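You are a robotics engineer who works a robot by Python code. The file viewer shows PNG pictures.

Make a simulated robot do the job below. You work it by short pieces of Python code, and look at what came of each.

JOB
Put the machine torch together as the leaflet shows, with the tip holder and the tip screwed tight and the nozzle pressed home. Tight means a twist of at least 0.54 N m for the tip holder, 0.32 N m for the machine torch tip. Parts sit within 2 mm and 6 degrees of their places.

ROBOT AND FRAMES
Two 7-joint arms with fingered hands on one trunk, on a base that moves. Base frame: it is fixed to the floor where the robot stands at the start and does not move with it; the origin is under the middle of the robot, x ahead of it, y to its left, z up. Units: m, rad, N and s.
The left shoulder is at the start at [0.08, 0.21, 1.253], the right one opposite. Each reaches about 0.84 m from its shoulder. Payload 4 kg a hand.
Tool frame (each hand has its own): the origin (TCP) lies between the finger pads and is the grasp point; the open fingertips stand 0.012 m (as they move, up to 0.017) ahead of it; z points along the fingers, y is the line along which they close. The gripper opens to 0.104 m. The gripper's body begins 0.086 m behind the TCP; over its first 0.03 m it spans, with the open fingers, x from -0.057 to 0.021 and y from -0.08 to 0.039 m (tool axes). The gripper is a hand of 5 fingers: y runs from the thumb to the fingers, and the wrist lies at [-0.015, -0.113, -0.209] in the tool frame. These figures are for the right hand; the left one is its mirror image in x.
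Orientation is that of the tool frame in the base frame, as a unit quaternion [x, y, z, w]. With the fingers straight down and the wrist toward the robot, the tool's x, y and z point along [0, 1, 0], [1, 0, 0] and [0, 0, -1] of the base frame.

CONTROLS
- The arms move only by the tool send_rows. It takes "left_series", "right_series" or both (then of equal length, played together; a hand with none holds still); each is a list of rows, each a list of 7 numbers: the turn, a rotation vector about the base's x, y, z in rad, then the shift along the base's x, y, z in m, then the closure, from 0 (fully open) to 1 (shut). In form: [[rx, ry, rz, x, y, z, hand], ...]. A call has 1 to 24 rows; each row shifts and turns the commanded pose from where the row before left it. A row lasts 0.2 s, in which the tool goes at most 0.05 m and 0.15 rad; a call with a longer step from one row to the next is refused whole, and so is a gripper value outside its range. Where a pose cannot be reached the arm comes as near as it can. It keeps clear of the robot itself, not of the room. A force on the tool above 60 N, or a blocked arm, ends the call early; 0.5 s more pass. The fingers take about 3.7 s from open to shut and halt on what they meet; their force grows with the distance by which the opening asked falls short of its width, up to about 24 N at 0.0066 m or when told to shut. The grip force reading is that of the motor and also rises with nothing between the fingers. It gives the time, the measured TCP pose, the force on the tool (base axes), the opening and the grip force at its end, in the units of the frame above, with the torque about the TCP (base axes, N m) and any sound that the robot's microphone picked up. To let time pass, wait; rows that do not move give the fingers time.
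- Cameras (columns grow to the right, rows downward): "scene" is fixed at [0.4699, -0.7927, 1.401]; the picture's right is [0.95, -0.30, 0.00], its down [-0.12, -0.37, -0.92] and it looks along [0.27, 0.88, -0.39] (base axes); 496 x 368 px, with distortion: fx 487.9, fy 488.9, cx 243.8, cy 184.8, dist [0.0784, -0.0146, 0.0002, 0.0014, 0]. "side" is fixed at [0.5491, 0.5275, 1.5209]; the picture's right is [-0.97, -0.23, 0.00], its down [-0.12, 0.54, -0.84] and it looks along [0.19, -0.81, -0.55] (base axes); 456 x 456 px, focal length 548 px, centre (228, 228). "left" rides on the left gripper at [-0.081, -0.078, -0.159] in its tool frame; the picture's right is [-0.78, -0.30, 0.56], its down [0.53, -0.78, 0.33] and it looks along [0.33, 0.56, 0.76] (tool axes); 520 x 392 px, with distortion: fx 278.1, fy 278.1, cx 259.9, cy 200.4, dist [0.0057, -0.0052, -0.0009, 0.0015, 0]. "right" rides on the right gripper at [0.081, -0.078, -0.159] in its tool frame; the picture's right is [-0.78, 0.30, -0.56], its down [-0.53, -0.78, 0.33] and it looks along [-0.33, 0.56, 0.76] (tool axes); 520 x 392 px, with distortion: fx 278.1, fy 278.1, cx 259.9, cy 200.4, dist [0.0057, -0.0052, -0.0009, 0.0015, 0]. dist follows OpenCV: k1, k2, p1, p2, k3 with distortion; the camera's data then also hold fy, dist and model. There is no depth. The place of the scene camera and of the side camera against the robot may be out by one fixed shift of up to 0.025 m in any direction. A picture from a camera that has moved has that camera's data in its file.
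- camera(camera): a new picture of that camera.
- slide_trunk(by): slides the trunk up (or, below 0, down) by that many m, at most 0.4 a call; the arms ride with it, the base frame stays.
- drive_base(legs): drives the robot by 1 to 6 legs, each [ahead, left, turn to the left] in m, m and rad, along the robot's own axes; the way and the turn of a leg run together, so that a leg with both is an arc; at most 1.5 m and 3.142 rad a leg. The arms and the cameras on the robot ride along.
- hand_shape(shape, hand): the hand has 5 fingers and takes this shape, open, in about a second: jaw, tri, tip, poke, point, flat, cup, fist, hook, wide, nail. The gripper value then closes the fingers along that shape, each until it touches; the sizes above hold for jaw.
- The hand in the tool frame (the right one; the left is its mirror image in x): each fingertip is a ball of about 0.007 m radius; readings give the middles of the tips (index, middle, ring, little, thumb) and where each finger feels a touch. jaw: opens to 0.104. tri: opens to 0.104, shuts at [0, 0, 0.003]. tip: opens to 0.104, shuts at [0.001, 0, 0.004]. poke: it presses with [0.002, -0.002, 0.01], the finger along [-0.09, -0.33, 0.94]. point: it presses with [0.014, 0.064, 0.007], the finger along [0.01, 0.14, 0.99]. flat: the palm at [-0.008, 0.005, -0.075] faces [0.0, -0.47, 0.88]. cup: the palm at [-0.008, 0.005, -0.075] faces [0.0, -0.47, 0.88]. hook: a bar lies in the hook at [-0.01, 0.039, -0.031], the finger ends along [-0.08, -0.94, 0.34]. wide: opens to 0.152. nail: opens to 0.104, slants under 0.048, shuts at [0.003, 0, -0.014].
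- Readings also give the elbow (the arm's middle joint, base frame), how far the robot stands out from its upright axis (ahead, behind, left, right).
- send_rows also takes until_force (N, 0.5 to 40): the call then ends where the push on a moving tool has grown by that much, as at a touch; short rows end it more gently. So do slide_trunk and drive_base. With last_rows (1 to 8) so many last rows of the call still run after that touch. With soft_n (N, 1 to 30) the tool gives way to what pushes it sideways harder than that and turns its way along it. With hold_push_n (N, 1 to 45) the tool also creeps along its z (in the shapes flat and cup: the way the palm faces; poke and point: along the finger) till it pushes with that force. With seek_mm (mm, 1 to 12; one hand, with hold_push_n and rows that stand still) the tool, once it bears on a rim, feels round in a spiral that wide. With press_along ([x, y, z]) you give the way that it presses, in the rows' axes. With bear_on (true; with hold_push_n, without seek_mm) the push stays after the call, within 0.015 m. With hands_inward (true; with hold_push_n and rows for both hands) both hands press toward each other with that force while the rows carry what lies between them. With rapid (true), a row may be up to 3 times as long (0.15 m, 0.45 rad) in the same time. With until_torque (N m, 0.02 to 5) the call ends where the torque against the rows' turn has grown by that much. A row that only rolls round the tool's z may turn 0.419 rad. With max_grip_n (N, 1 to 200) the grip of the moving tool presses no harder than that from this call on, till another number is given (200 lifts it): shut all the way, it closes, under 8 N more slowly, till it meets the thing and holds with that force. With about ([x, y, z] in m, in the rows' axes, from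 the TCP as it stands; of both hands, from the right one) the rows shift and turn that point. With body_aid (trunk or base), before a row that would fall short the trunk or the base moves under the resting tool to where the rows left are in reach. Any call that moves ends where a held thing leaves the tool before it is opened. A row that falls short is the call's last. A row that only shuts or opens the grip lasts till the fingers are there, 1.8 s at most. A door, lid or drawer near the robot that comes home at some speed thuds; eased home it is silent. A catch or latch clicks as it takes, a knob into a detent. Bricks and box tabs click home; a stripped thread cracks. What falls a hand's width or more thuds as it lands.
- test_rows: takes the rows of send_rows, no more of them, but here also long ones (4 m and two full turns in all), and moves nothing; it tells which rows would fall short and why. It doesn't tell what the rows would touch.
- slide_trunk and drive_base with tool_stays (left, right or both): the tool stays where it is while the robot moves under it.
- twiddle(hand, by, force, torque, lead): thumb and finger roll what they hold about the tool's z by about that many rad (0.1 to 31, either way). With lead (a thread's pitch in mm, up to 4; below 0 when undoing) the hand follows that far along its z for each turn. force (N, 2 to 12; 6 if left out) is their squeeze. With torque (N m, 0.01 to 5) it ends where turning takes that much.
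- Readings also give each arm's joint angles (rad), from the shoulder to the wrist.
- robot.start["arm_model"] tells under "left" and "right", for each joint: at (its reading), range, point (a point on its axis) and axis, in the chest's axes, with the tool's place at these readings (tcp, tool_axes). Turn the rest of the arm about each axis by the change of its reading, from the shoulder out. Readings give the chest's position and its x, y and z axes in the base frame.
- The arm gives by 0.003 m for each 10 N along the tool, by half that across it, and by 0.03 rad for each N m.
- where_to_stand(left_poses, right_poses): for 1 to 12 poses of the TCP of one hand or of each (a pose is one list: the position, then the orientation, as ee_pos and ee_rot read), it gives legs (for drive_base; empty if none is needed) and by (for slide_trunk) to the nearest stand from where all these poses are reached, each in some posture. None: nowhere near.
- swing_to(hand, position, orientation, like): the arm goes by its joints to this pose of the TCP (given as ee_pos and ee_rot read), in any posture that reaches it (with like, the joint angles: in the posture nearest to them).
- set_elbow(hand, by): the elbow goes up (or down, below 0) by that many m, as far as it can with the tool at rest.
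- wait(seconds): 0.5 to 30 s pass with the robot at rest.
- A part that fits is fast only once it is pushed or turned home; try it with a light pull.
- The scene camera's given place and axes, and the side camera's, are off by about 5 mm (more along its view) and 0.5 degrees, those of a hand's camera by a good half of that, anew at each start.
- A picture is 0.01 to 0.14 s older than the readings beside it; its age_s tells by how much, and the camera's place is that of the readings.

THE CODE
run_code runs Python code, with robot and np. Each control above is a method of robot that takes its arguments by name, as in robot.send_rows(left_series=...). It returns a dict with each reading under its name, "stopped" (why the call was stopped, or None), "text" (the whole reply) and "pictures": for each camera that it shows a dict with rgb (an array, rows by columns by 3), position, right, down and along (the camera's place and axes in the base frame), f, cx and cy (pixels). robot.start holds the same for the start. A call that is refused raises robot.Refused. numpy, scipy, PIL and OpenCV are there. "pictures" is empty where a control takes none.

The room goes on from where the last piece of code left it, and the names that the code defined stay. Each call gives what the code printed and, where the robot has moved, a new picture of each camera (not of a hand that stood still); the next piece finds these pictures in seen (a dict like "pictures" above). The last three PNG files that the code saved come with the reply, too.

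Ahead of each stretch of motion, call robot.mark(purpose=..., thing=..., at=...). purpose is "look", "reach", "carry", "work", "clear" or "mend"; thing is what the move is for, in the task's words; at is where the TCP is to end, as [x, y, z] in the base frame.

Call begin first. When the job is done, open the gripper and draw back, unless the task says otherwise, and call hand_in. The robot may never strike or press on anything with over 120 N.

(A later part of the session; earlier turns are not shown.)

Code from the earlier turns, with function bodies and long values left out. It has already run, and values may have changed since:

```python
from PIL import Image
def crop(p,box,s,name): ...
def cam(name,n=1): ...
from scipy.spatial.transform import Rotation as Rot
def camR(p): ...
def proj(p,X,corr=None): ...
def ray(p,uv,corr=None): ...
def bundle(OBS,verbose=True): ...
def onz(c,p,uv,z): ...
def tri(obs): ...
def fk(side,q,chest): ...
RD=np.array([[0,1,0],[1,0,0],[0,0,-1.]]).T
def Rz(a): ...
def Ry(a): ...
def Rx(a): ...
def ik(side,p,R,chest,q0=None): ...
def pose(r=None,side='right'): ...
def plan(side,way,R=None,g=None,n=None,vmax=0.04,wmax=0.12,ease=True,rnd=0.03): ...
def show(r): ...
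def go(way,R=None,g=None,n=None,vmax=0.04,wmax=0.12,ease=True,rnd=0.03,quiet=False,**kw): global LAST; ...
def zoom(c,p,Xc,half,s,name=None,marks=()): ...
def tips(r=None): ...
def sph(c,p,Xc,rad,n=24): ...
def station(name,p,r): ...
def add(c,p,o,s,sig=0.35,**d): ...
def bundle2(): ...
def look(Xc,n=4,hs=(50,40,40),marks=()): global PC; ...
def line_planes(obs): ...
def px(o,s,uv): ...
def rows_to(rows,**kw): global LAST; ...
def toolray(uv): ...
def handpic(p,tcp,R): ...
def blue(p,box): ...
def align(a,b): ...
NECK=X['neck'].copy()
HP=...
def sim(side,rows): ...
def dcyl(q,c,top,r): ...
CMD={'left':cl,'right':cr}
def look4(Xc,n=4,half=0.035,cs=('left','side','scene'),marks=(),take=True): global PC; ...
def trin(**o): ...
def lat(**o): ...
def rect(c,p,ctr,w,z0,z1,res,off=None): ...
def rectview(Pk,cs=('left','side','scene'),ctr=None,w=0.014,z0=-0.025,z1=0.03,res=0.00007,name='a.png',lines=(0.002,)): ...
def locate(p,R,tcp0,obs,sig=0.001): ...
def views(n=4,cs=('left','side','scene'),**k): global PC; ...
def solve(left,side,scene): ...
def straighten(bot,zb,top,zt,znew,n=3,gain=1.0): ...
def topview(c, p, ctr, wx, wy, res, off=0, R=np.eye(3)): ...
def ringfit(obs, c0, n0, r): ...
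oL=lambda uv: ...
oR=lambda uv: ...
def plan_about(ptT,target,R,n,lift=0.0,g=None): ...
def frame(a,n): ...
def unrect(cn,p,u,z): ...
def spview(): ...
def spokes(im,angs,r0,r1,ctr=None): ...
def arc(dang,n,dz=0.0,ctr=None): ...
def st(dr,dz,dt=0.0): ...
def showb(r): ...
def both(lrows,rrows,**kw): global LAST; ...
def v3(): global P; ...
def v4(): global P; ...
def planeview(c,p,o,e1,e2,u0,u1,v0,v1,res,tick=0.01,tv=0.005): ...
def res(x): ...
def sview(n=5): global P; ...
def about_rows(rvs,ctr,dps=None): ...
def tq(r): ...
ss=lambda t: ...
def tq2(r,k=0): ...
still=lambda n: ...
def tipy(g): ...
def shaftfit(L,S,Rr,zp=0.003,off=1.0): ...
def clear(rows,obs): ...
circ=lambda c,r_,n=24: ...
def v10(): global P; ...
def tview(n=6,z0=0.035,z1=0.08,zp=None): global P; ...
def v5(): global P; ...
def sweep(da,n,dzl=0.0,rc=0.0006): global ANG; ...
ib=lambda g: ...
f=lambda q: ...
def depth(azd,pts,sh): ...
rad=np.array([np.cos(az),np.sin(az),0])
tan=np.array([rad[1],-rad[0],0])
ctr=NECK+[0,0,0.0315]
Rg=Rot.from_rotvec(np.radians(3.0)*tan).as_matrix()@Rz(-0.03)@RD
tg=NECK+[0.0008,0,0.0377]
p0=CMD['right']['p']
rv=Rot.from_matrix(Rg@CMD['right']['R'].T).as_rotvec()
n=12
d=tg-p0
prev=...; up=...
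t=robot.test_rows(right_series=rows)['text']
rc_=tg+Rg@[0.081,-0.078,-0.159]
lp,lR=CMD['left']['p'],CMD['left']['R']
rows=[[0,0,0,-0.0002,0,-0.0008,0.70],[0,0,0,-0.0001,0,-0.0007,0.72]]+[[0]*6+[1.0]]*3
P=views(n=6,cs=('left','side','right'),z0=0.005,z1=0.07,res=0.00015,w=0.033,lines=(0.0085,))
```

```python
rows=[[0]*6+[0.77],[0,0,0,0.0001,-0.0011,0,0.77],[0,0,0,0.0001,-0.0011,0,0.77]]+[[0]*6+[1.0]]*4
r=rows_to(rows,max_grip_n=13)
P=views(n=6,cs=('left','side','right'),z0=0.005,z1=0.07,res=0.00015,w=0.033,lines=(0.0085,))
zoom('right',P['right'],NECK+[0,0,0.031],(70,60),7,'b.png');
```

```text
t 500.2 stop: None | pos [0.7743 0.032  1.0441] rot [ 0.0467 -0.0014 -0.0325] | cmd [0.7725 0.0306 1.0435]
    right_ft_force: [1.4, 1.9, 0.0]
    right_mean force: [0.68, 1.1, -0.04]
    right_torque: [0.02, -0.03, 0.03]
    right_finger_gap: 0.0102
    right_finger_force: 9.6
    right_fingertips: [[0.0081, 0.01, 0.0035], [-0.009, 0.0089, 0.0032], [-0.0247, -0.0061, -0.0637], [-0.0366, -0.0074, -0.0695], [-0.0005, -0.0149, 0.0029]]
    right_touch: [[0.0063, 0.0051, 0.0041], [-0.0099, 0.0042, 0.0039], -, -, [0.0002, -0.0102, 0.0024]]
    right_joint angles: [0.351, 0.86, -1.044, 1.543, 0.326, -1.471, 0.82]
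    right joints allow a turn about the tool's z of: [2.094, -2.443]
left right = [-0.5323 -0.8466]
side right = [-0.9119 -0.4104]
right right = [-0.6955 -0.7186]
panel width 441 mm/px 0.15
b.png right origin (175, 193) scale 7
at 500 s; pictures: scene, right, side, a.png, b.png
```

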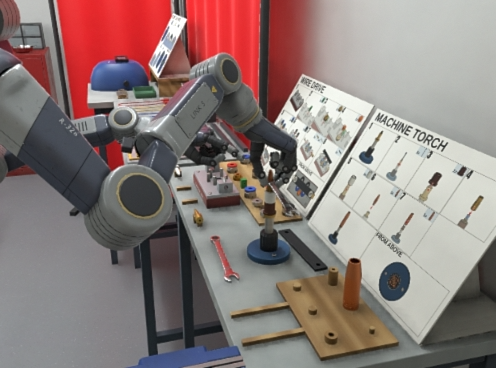

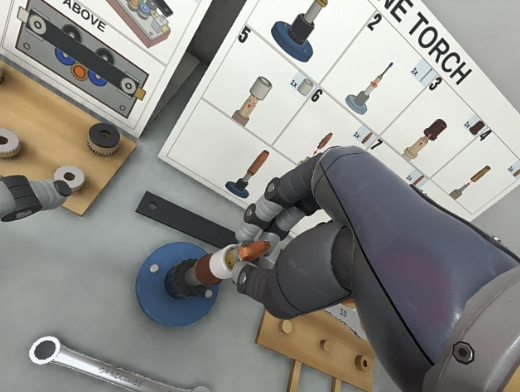

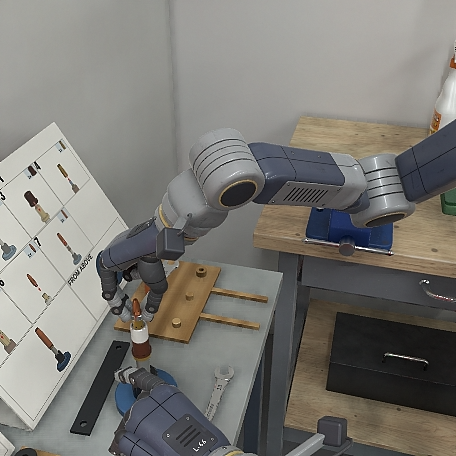

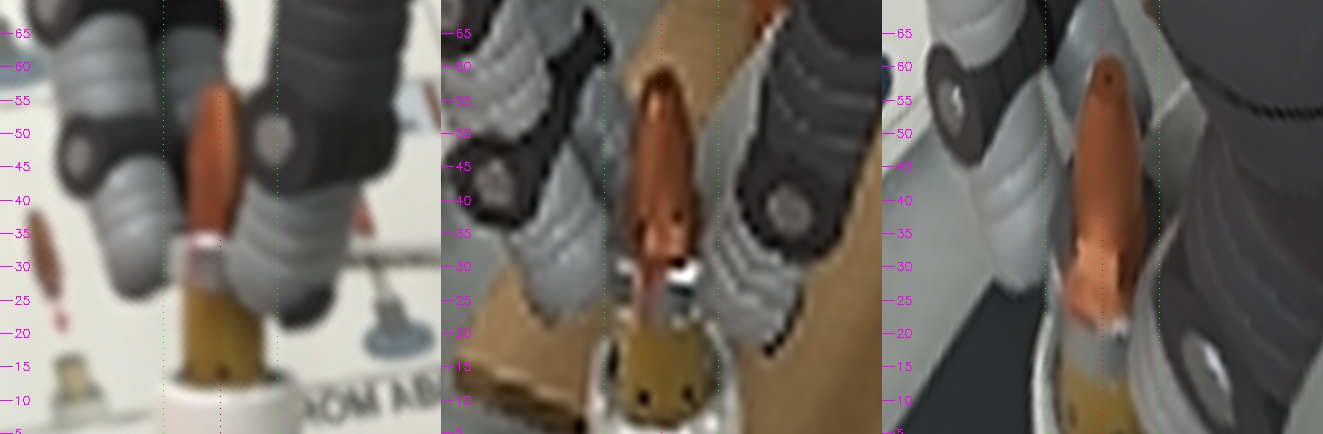

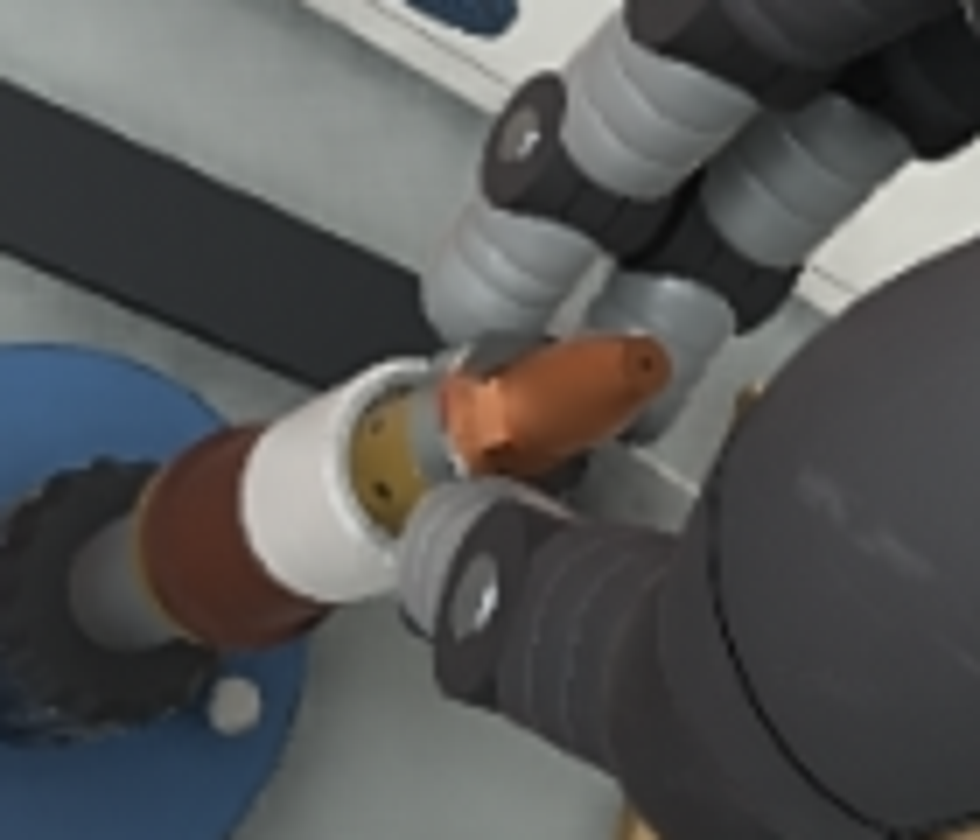

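```python
robot.mark(purpose='carry',thing='10 mm spanner',at=[0.689,-0.104,0.895])
ctr=NECK+[0,0,0.0335]
rows=about_rows([np.radians(-1.2)*tan]*5+[np.zeros(3)]*6,ctr,[[0.0001,0.0001,0.0005]]*3+[[0,0,0.0015]]*2+[[0,0,0.002]]*6)
r=rows_to(rows,until_force=5)
tview(z0=0.02,z1=0.065,zp=0.046)
```

```text
t 502.9 stop: None | pos [0.7734 0.0317 1.0606] rot [-0.0495 -0.0042 -0.0311] | cmd [0.7728 0.0312 1.0602]
    right_ft_force: [-0.3, 0.6, -0.6]
    right_torque: [0.02, -0.01, 0.02]
    right_finger_gap: 0.0091
    right_finger_force: 9.1
    right_fingertips: [[0.0081, 0.01, 0.0035], [-0.0089, 0.0075, 0.0045], [-0.0252, -0.0041, -0.0663], [-0.0365, -0.0053, -0.0697], [-0.0005, -0.0149, 0.0029]]
    right_touch: [[0.0047, 0.0061, 0.0039], [-0.0064, 0.0038, 0.0043], -, -, [-0.0007, -0.0081, 0.0036]]
    right_joint angles: [0.298, 0.937, -1.063, 1.527, 0.316, -1.562, 0.829]
    right joints allow a turn about the tool's z of: [1.92, -2.443]
left right = [-0.5323 -0.8466]
side right = [-0.9119 -0.4104]
scene right = [ 0.9392 -0.3434]
panel width 430 mm/px 0.06999999999999999
plane 0.046
at 503 s; pictures: scene, right, side, a.png, b.png
```

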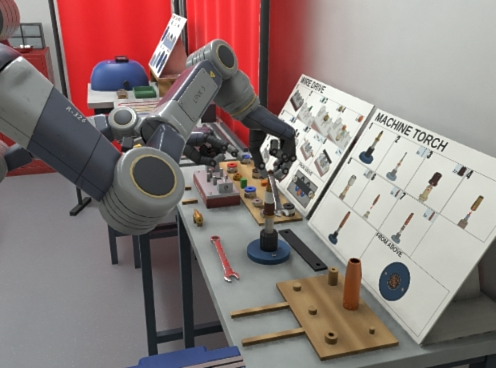

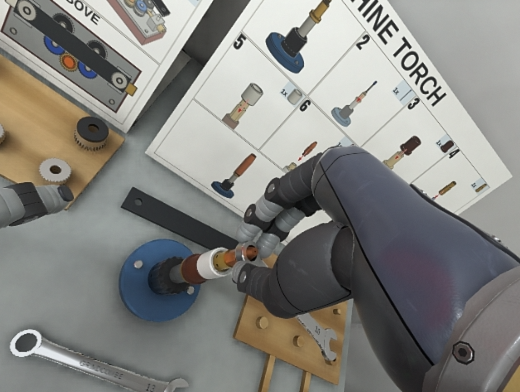

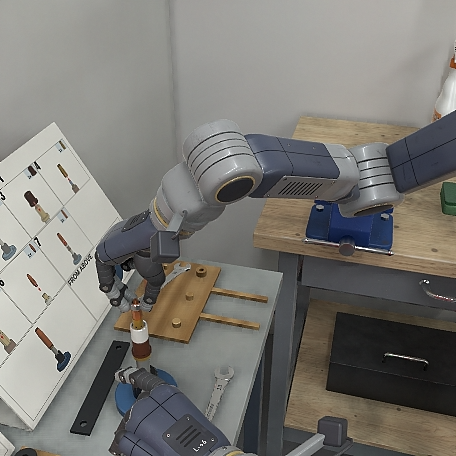

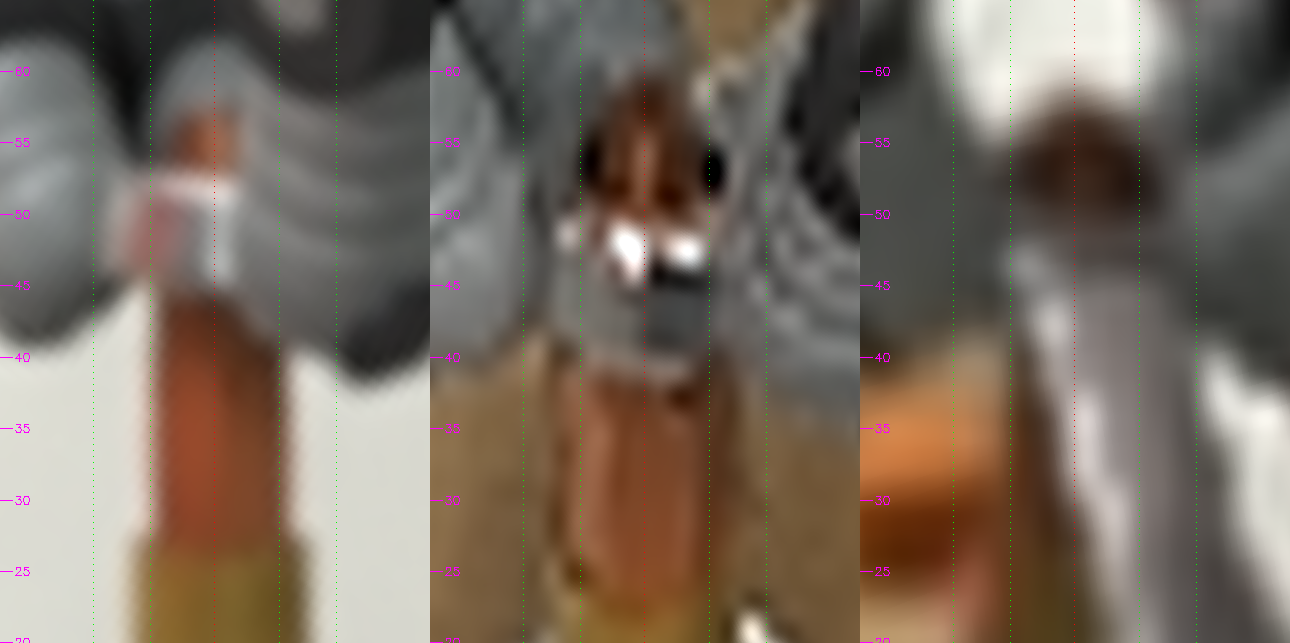

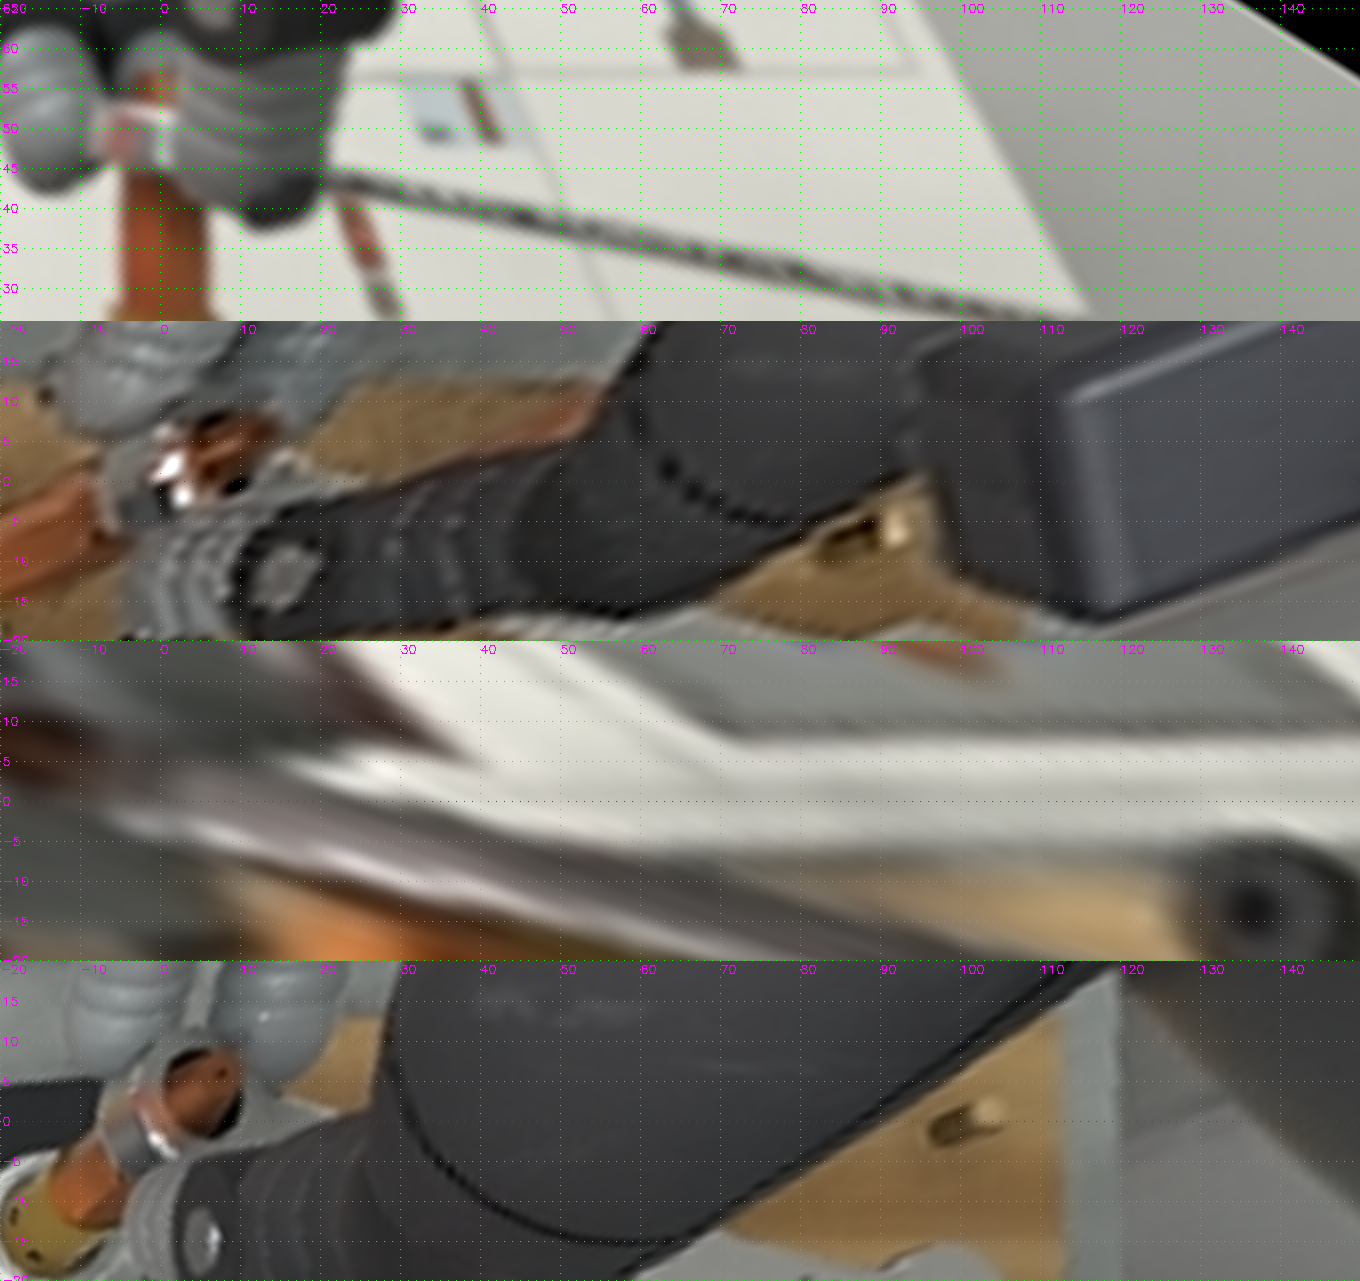

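```python
A=planeview('left',P['left'],NECK,-rad,[0,0,1],-0.02,0.15,0.005,0.06,0.000125); PR0=P['right']
r=robot.wait(seconds=1.5); show(r)
P=views(n=6,z0=0.02,z1=0.065,res=0.00007,w=0.015)
B=planeview('left',P['left'],NECK,-rad,[0,0,1],-0.02,0.15,0.005,0.06,0.000125)
Image.fromarray(np.vstack([A,B])).save('b.png')
crop(P['right'],(200,200,380,380),5,'a.png'); crop(P['side'],(100,240,220,360),7,'c.png')
```

```text
t 504.4 stop: None | pos [0.7733 0.0318 1.0605] rot [-0.0495 -0.0014 -0.0311] | cmd [0.7728 0.0312 1.0602]
    right_ft_force: [-1.1, 0.6, -0.5]
    right_mean force: [-0.52, 1.12, -0.3]
    right_torque: [0.03, -0.02, -0.01]
    right_finger_gap: 0.0096
    right_finger_force: 12.6
    right_fingertips: [[0.0077, 0.01, 0.0031], [-0.0089, 0.0075, 0.0045], [-0.0252, -0.0041, -0.0663], [-0.037, -0.006, -0.0711], [-0.0015, -0.0154, 0.0032]]
    right_touch: [[0.0048, 0.0059, 0.0047], [-0.0069, 0.0047, 0.0044], -, -, [-0.0012, -0.0092, 0.0021]]
    right_joint angles: [0.298, 0.937, -1.063, 1.527, 0.316, -1.564, 0.829]
left right = [-0.5323 -0.8466]
side right = [-0.9119 -0.4104]
scene right = [ 0.9392 -0.3434]
panel width 430 mm/px 0.06999999999999999
at 504 s; pictures: scene, side, b.png, a.png, c.png
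```

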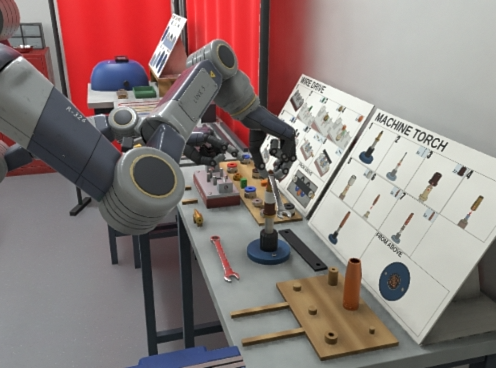

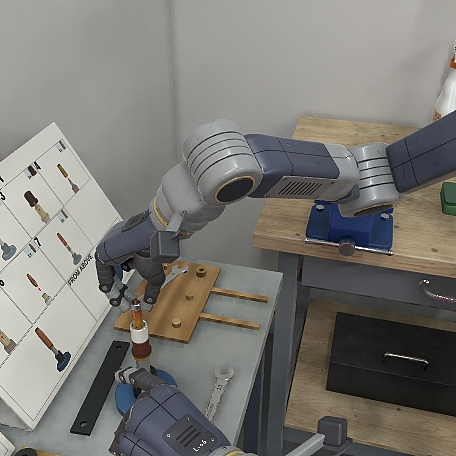

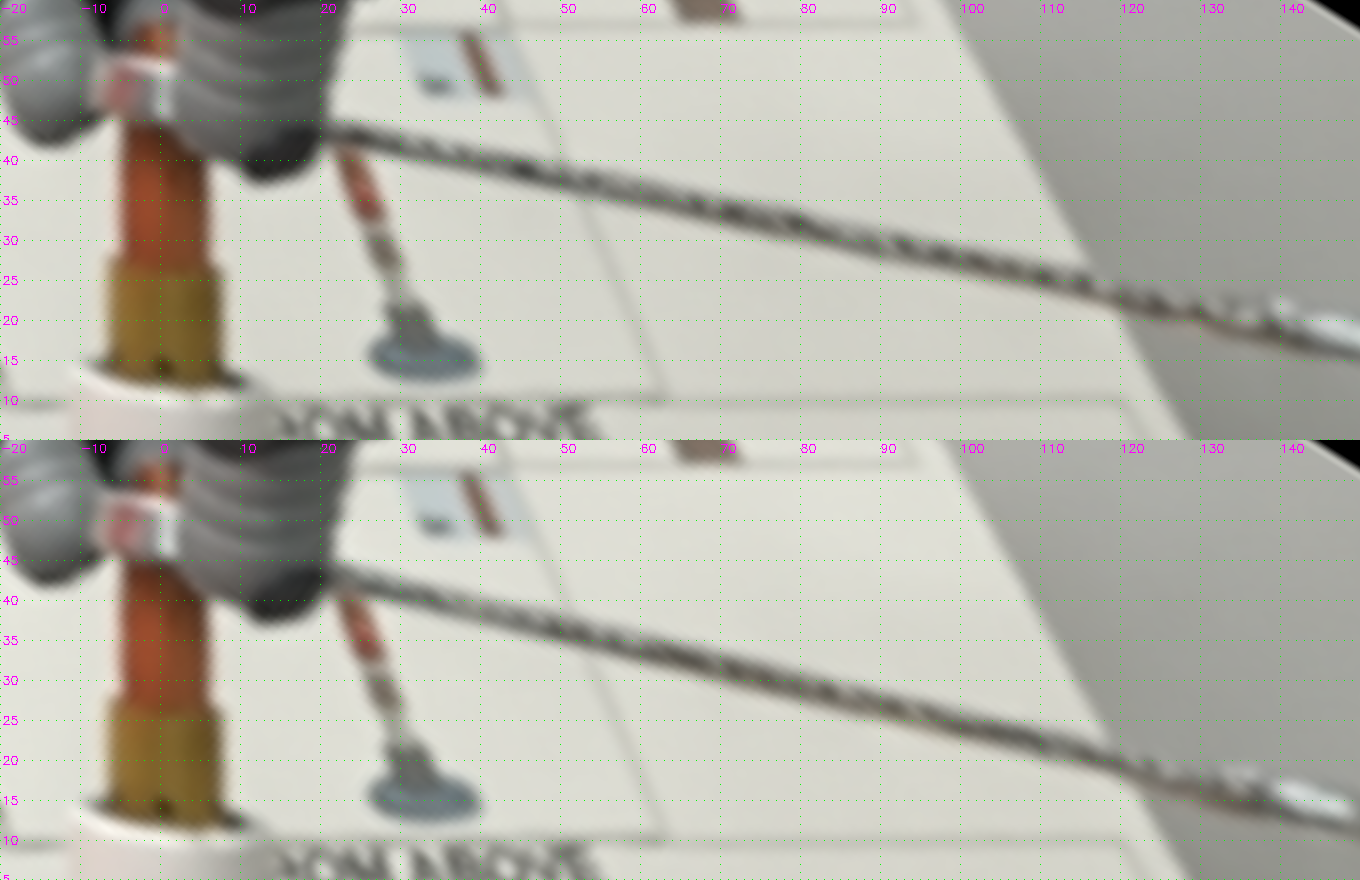

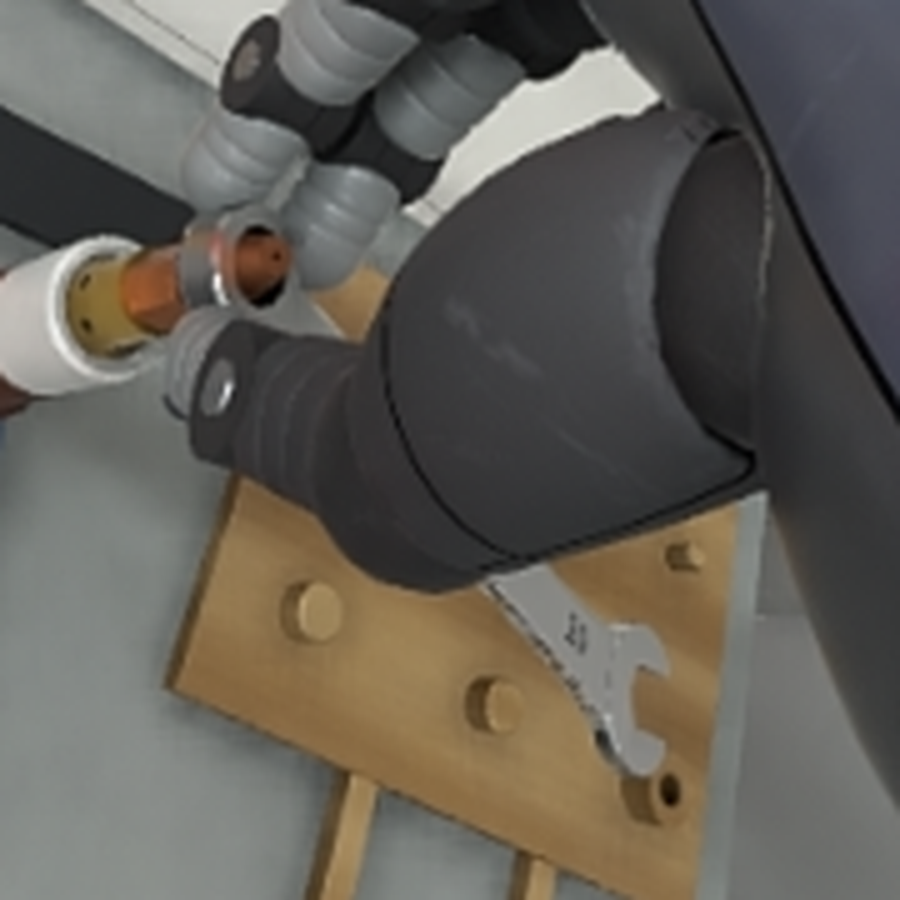

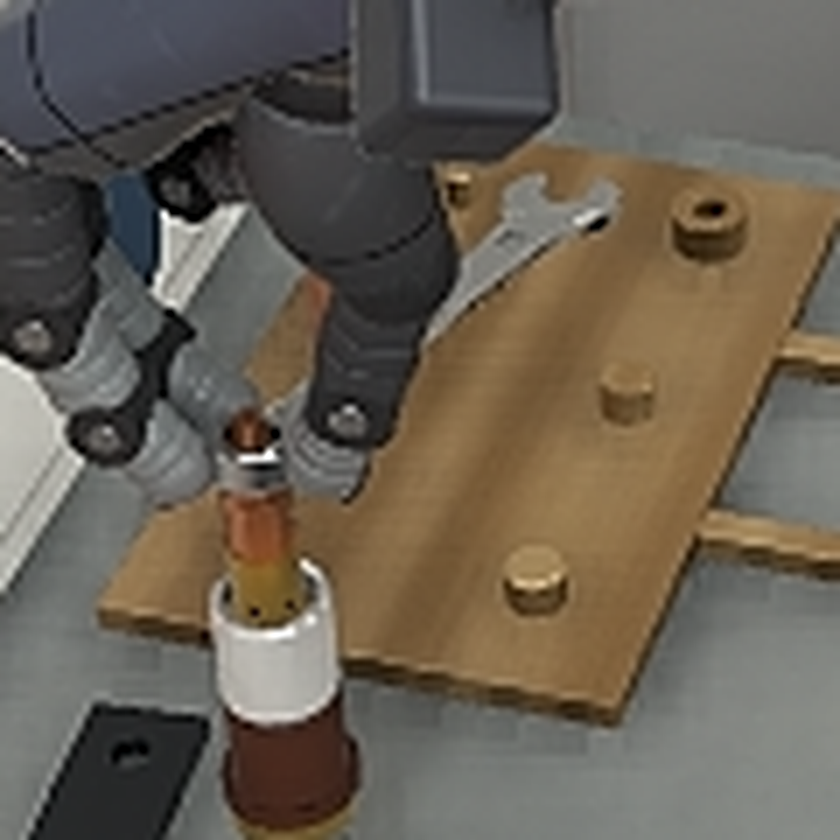

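```python
A=B
r=rows_to(still(2)+[st(0,0.001),st(0,0.0015),st(0,0.001)],max_grip_n=21)
P=views(n=6,z0=0.02,z1=0.065,res=0.00007,w=0.015)
B=planeview('left',P['left'],NECK+[0,0,0.0035],-rad,[0,0,1],-0.02,0.15,0.005,0.06,0.000125)
Image.fromarray(np.vstack([A,B])).save('b.png')
crop(P['right'],(200,200,380,380),5,'a.png'); crop(P['side'],(100,240,220,360),7,'c.png')
```

```text
t 505.6 stop: None | pos [0.7712 0.0333 1.0629] rot [-0.0523 -0.0014 -0.0255] | cmd [0.7728 0.0312 1.0637]
    right_ft_force: [-2.8, 3.6, -0.6]
    right_torque: [0.02, -0.07, 0.03]
    right_finger_gap: 0.0072
    right_finger_force: 20.8
    right_fingertips: [[0.0088, 0.0082, 0.0029], [-0.0137, 0.0056, 0.003], [-0.0252, -0.0041, -0.0663], [-0.0375, -0.0058, -0.0696], [-0.0008, -0.0124, 0.0021]]
    right_touch: [[0.0056, 0.0039, 0.004], [-0.0132, 0.0028, 0.0093], -, -, [-0.0019, -0.0081, 0.0031]]
    right_joint angles: [0.293, 0.942, -1.061, 1.527, 0.321, -1.569, 0.829]
    right joints allow a turn about the tool's z of: [0.873, -2.443]
left right = [-0.5323 -0.8466]
side right = [-0.9119 -0.4104]
scene right = [ 0.9392 -0.3434]
panel width 430 mm/px 0.06999999999999999
at 506 s; pictures: scene, side, b.png, a.png, c.png
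```

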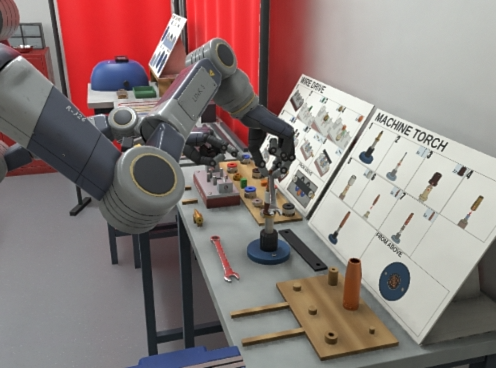

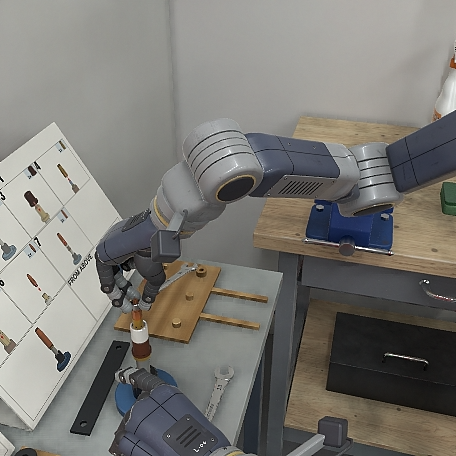

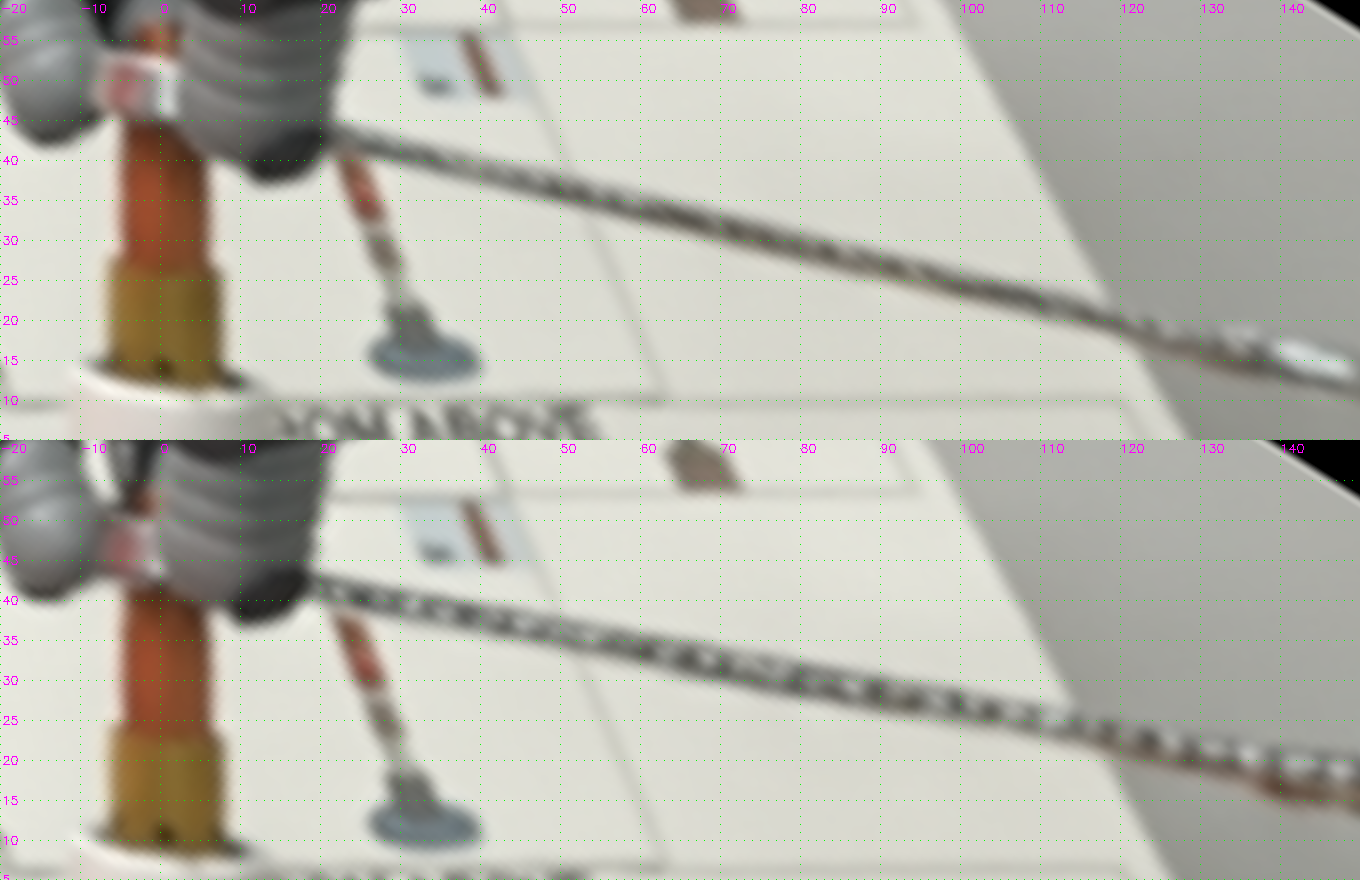

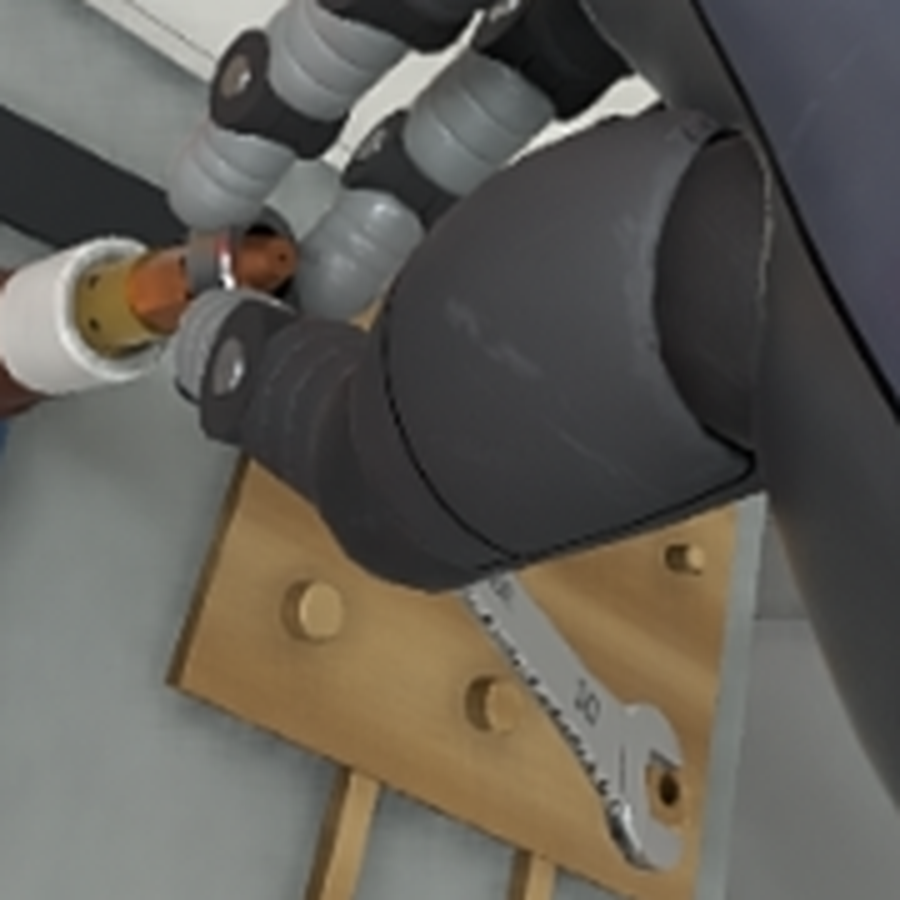

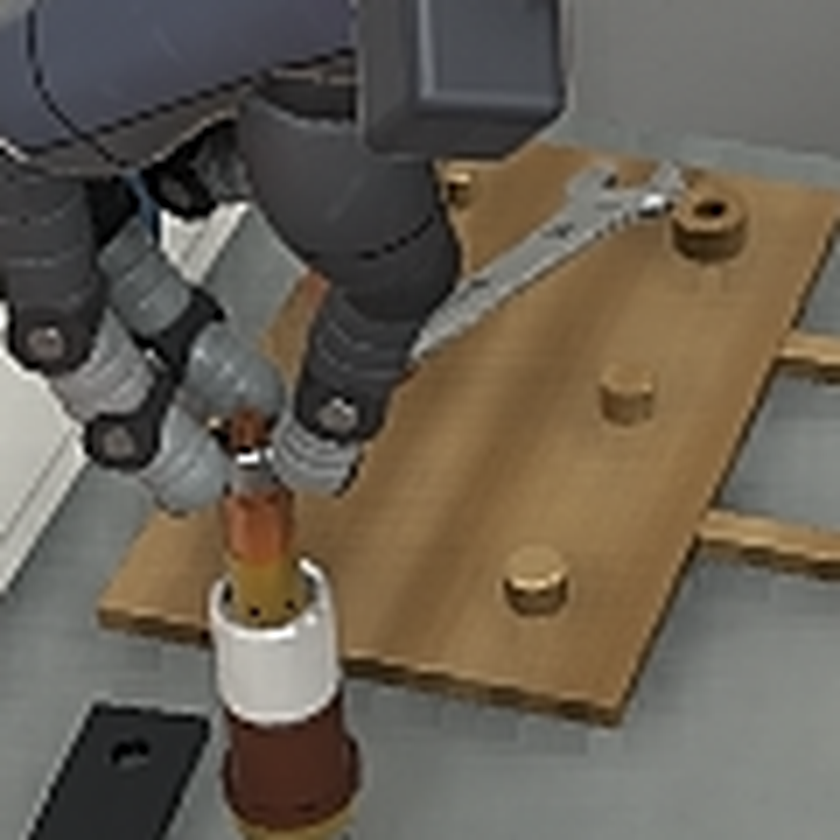

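```python
robot.mark(purpose='mend',thing='10 mm spanner',at=[float(v) for v in CMD['right']['p']-[0,0,0.005]])
r=rows_to([st(0,-0.0015),st(0,-0.002),st(0,-0.0015)]+[[0]*6+[0.70]],max_grip_n=10)
P=views(n=6,z0=0.02,z1=0.065,res=0.00007,w=0.015)
az=np.radians(72); rad=np.array([np.cos(az),np.sin(az),0]); tan=np.array([rad[1],-rad[0],0])
tview(z0=0.02,z1=0.065,zp=0.035)
```

```text
t 507.7 stop: None | pos [0.7744 0.0314 1.0587] rot [-0.0509 -0.0028 -0.0297] | cmd [0.7728 0.0312 1.0587]
    right_ft_force: [0.1, 0.3, -0.2]
    right_torque: [0.02, 0.02, 0.0]
    right_finger_gap: 0.0337
    right_finger_force: 0.1
    right_fingertips: [[0.0086, 0.023, 0.0042], [-0.0093, 0.0229, 0.0047], [-0.0252, -0.006, -0.0578], [-0.0359, -0.008, -0.0639], [-0.0001, -0.0238, 0.0026]]
    right_joint angles: [0.297, 0.935, -1.063, 1.522, 0.312, -1.559, 0.829]
    right joints allow a turn about the tool's z of: [1.92, -2.443]
left right = [-0.5323 -0.8466]
side right = [-0.9119 -0.4104]
scene right = [ 0.9392 -0.3434]
panel width 430 mm/px 0.06999999999999999
left right = [-0.5323 -0.8466]
side right = [-0.9119 -0.4104]
scene right = [ 0.9392 -0.3434]
panel width 430 mm/px 0.06999999999999999
plane 0.035
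at 508 s; pictures: scene, right, side, a.png, b.png
```

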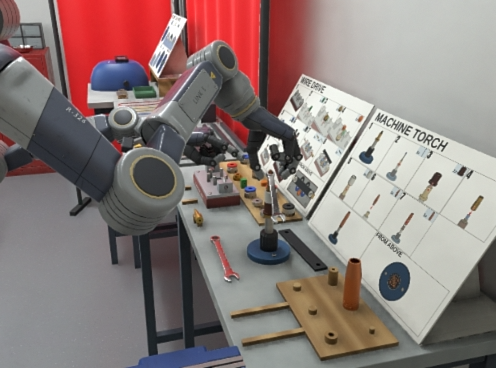

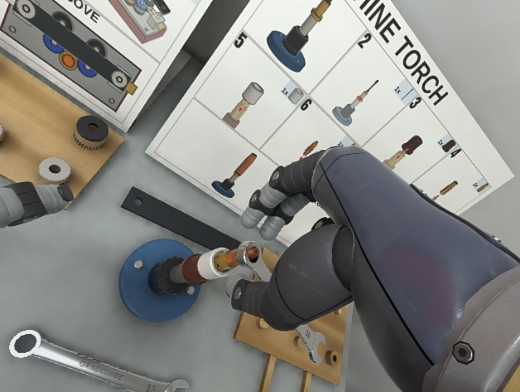

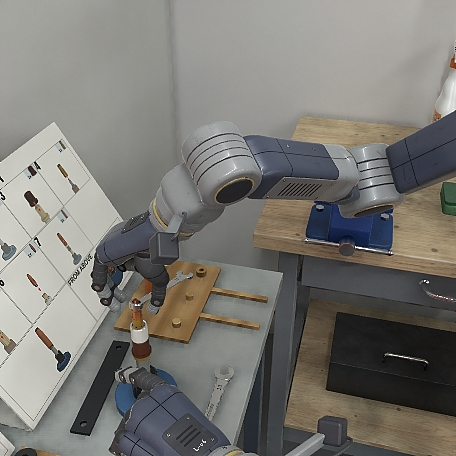

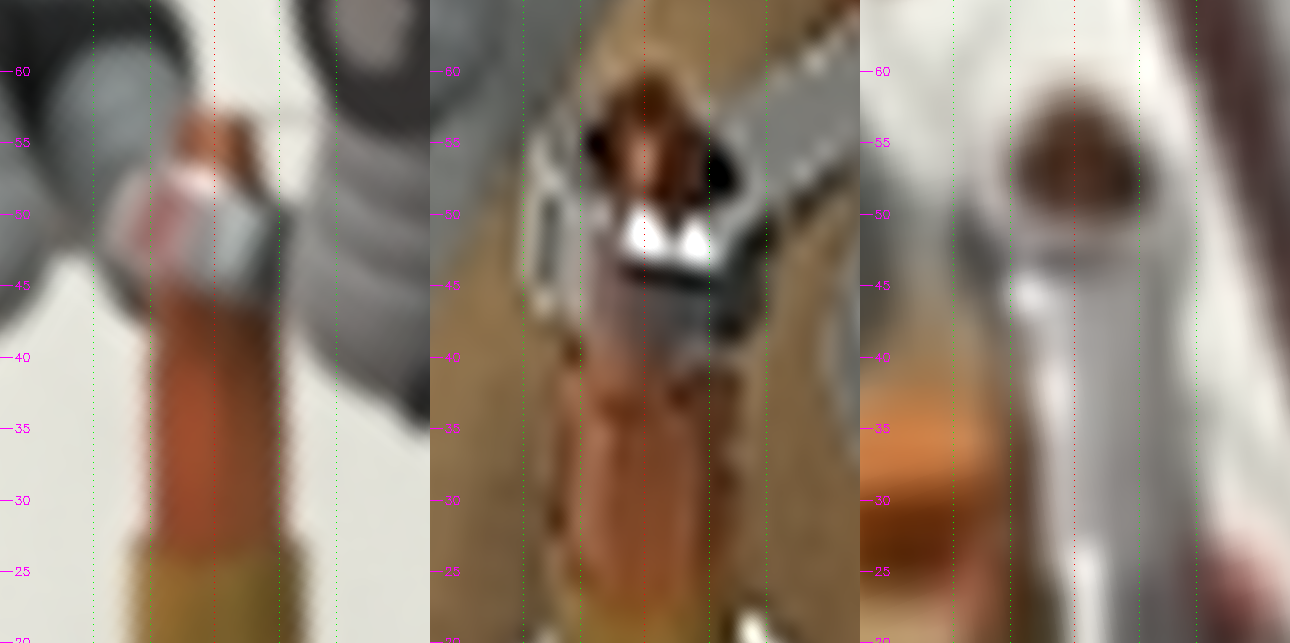

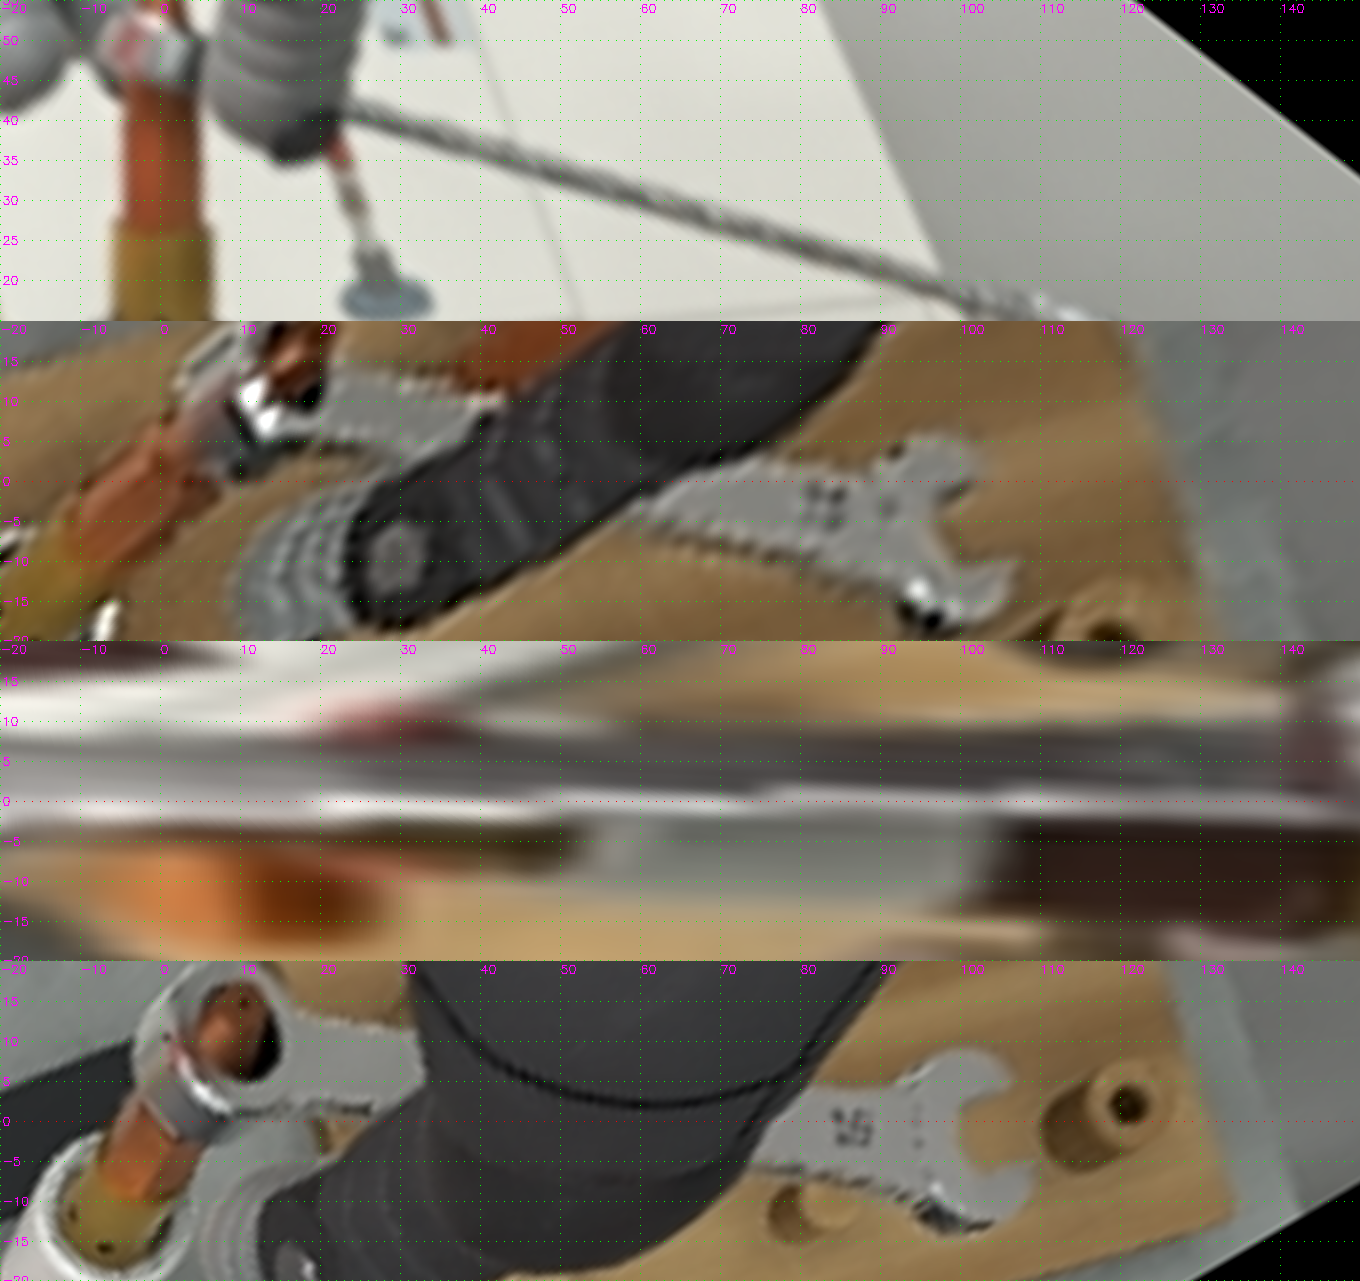

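```python
x=shaftfit([(25,41.3),(60,30.3),(90,21.2)],[(25,8.8),(70,-2.3),(80,-4.6)],[(25,7.2),(80,-1.1)],zp=0.035,off=0.7)
az+=x[1]; rad=np.array([np.cos(az),np.sin(az),0]); tan=np.array([rad[1],-rad[0],0]); dr=np.arctan(-x[2]); z0s=x[0]
sdir=-rad*np.cos(dr)-np.array([0,0,np.sin(dr)]); sup=np.cross(sdir,tan); sup*=np.sign(sup[2]); RC=NECK+[0,0,z0s]
print(np.degrees(az),np.degrees(dr),sup)
def sv(new=True,u0=-0.02,u1=0.15,res=0.000125):
    global P
    if new: P=views(n=8,z0=0.03,z1=0.075,res=0.00007,w=0.015,lines=(0.0045,0.0085))
    ims=[planeview('left',P['left'],RC,sdir,sup,u0,u1,-0.02,0.02,res)]+[planeview(c,P[c],RC,sdir,tan,u0,u1,-0.02,0.02,res) for c in('side','scene','right')]
    Image.fromarray(np.vstack(ims)).save('b.png')
sv(False)
Rg=Rot.from_rotvec(dr*tan).as_matrix()@Rz(az-np.pi/2)@RD
mid=RC+0.064*sdir
tg=mid-Rg@[0,0,0.0035]+[-0.0007,0,0.0025]; print(tg)
p0=CMD['right']['p']; R0=CMD['right']['R']
rv=Rot.from_matrix(Rg@R0.T).as_rotvec(); rows=[]; prev=p0; up=0; n=12
for i in range(1,n+1):
    t=i/n; u=ss(t); d=tg-p0; p=p0+d*u
    g=float(np.interp(i,[0,7,12],[0.70,0.70,0.79])); rows.append([float(v) for v in list(rv*(u-up))+list(p-prev)+[g]]); prev=p; up=u
    Ri=Rot.from_rotvec(rv*u).as_matrix()@R0
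    print([np.round(1000*np.array([(b-RC)@sdir,(b-RC)@tan,(b-RC)@sup]),1) for b in(p+Ri@[0.0085,tipy(g),0.004],p+Ri@[0,-tipy(g),0.003])])
print(robot.test_rows(right_series=rows)['text'][:300])
```

```text
[ 0.0494  0.0756 -0.3174] [  4.329  -18.1855] [ 0.24  0.21 -0.13 -0.31 -0.1  -0.17 -0.12  0.3 ]
76.32898576641884 17.609318695440006 [-0.0715 -0.294   0.9531]
[ 0.7564 -0.0275  1.0432]
[array([-8.7, 20.8, -5.6]), array([  7.1, -19.9,   0.9])]
[array([-5.3, 20.9, -5.2]), array([ 10.3, -20. ,   0.9])]
[array([ 0. , 20.9, -4.5]), array([ 15. , -20.3,   1. ])]
[array([ 6.6, 20.9, -3.7]), array([ 20.9, -20.6,   1.2])]
[array([14.2, 21. , -2.8]), array([ 27.7, -20.9,   1.4])]
[array([22.2, 21. , -1.8]), array([ 34.8, -21.2,   1.6])]
[array([30.3, 21. , -0.9]), array([ 41.9, -21.5,   1.9])]
[array([37.9, 20. ,  0. ]), array([ 48.5, -20.8,   2.2])]
[array([44.7, 19. ,  0.8]), array([ 54.4, -20.1,   2.5])]
[array([50.1, 18.1,  1.4]), array([ 59.1, -19.3,   2.7])]
[array([53.6, 17.2,  1.8]), array([ 62.3, -18.5,   2.9])]
[array([54.9, 16.3,  1.9]), array([ 63.4, -17.7,   2.9])]
every row is in reach
right fingertips at the last pose, as now bent (base frame): [[0.782, -0.023, 1.042], [0.778, -0.039, 1.037], [0.742, -0.066, 1.091], [0.737, -0.077, 1.092], [0.734, -0.021, 1.041]]
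at 508 s; pictures: scene, side, b.png
```

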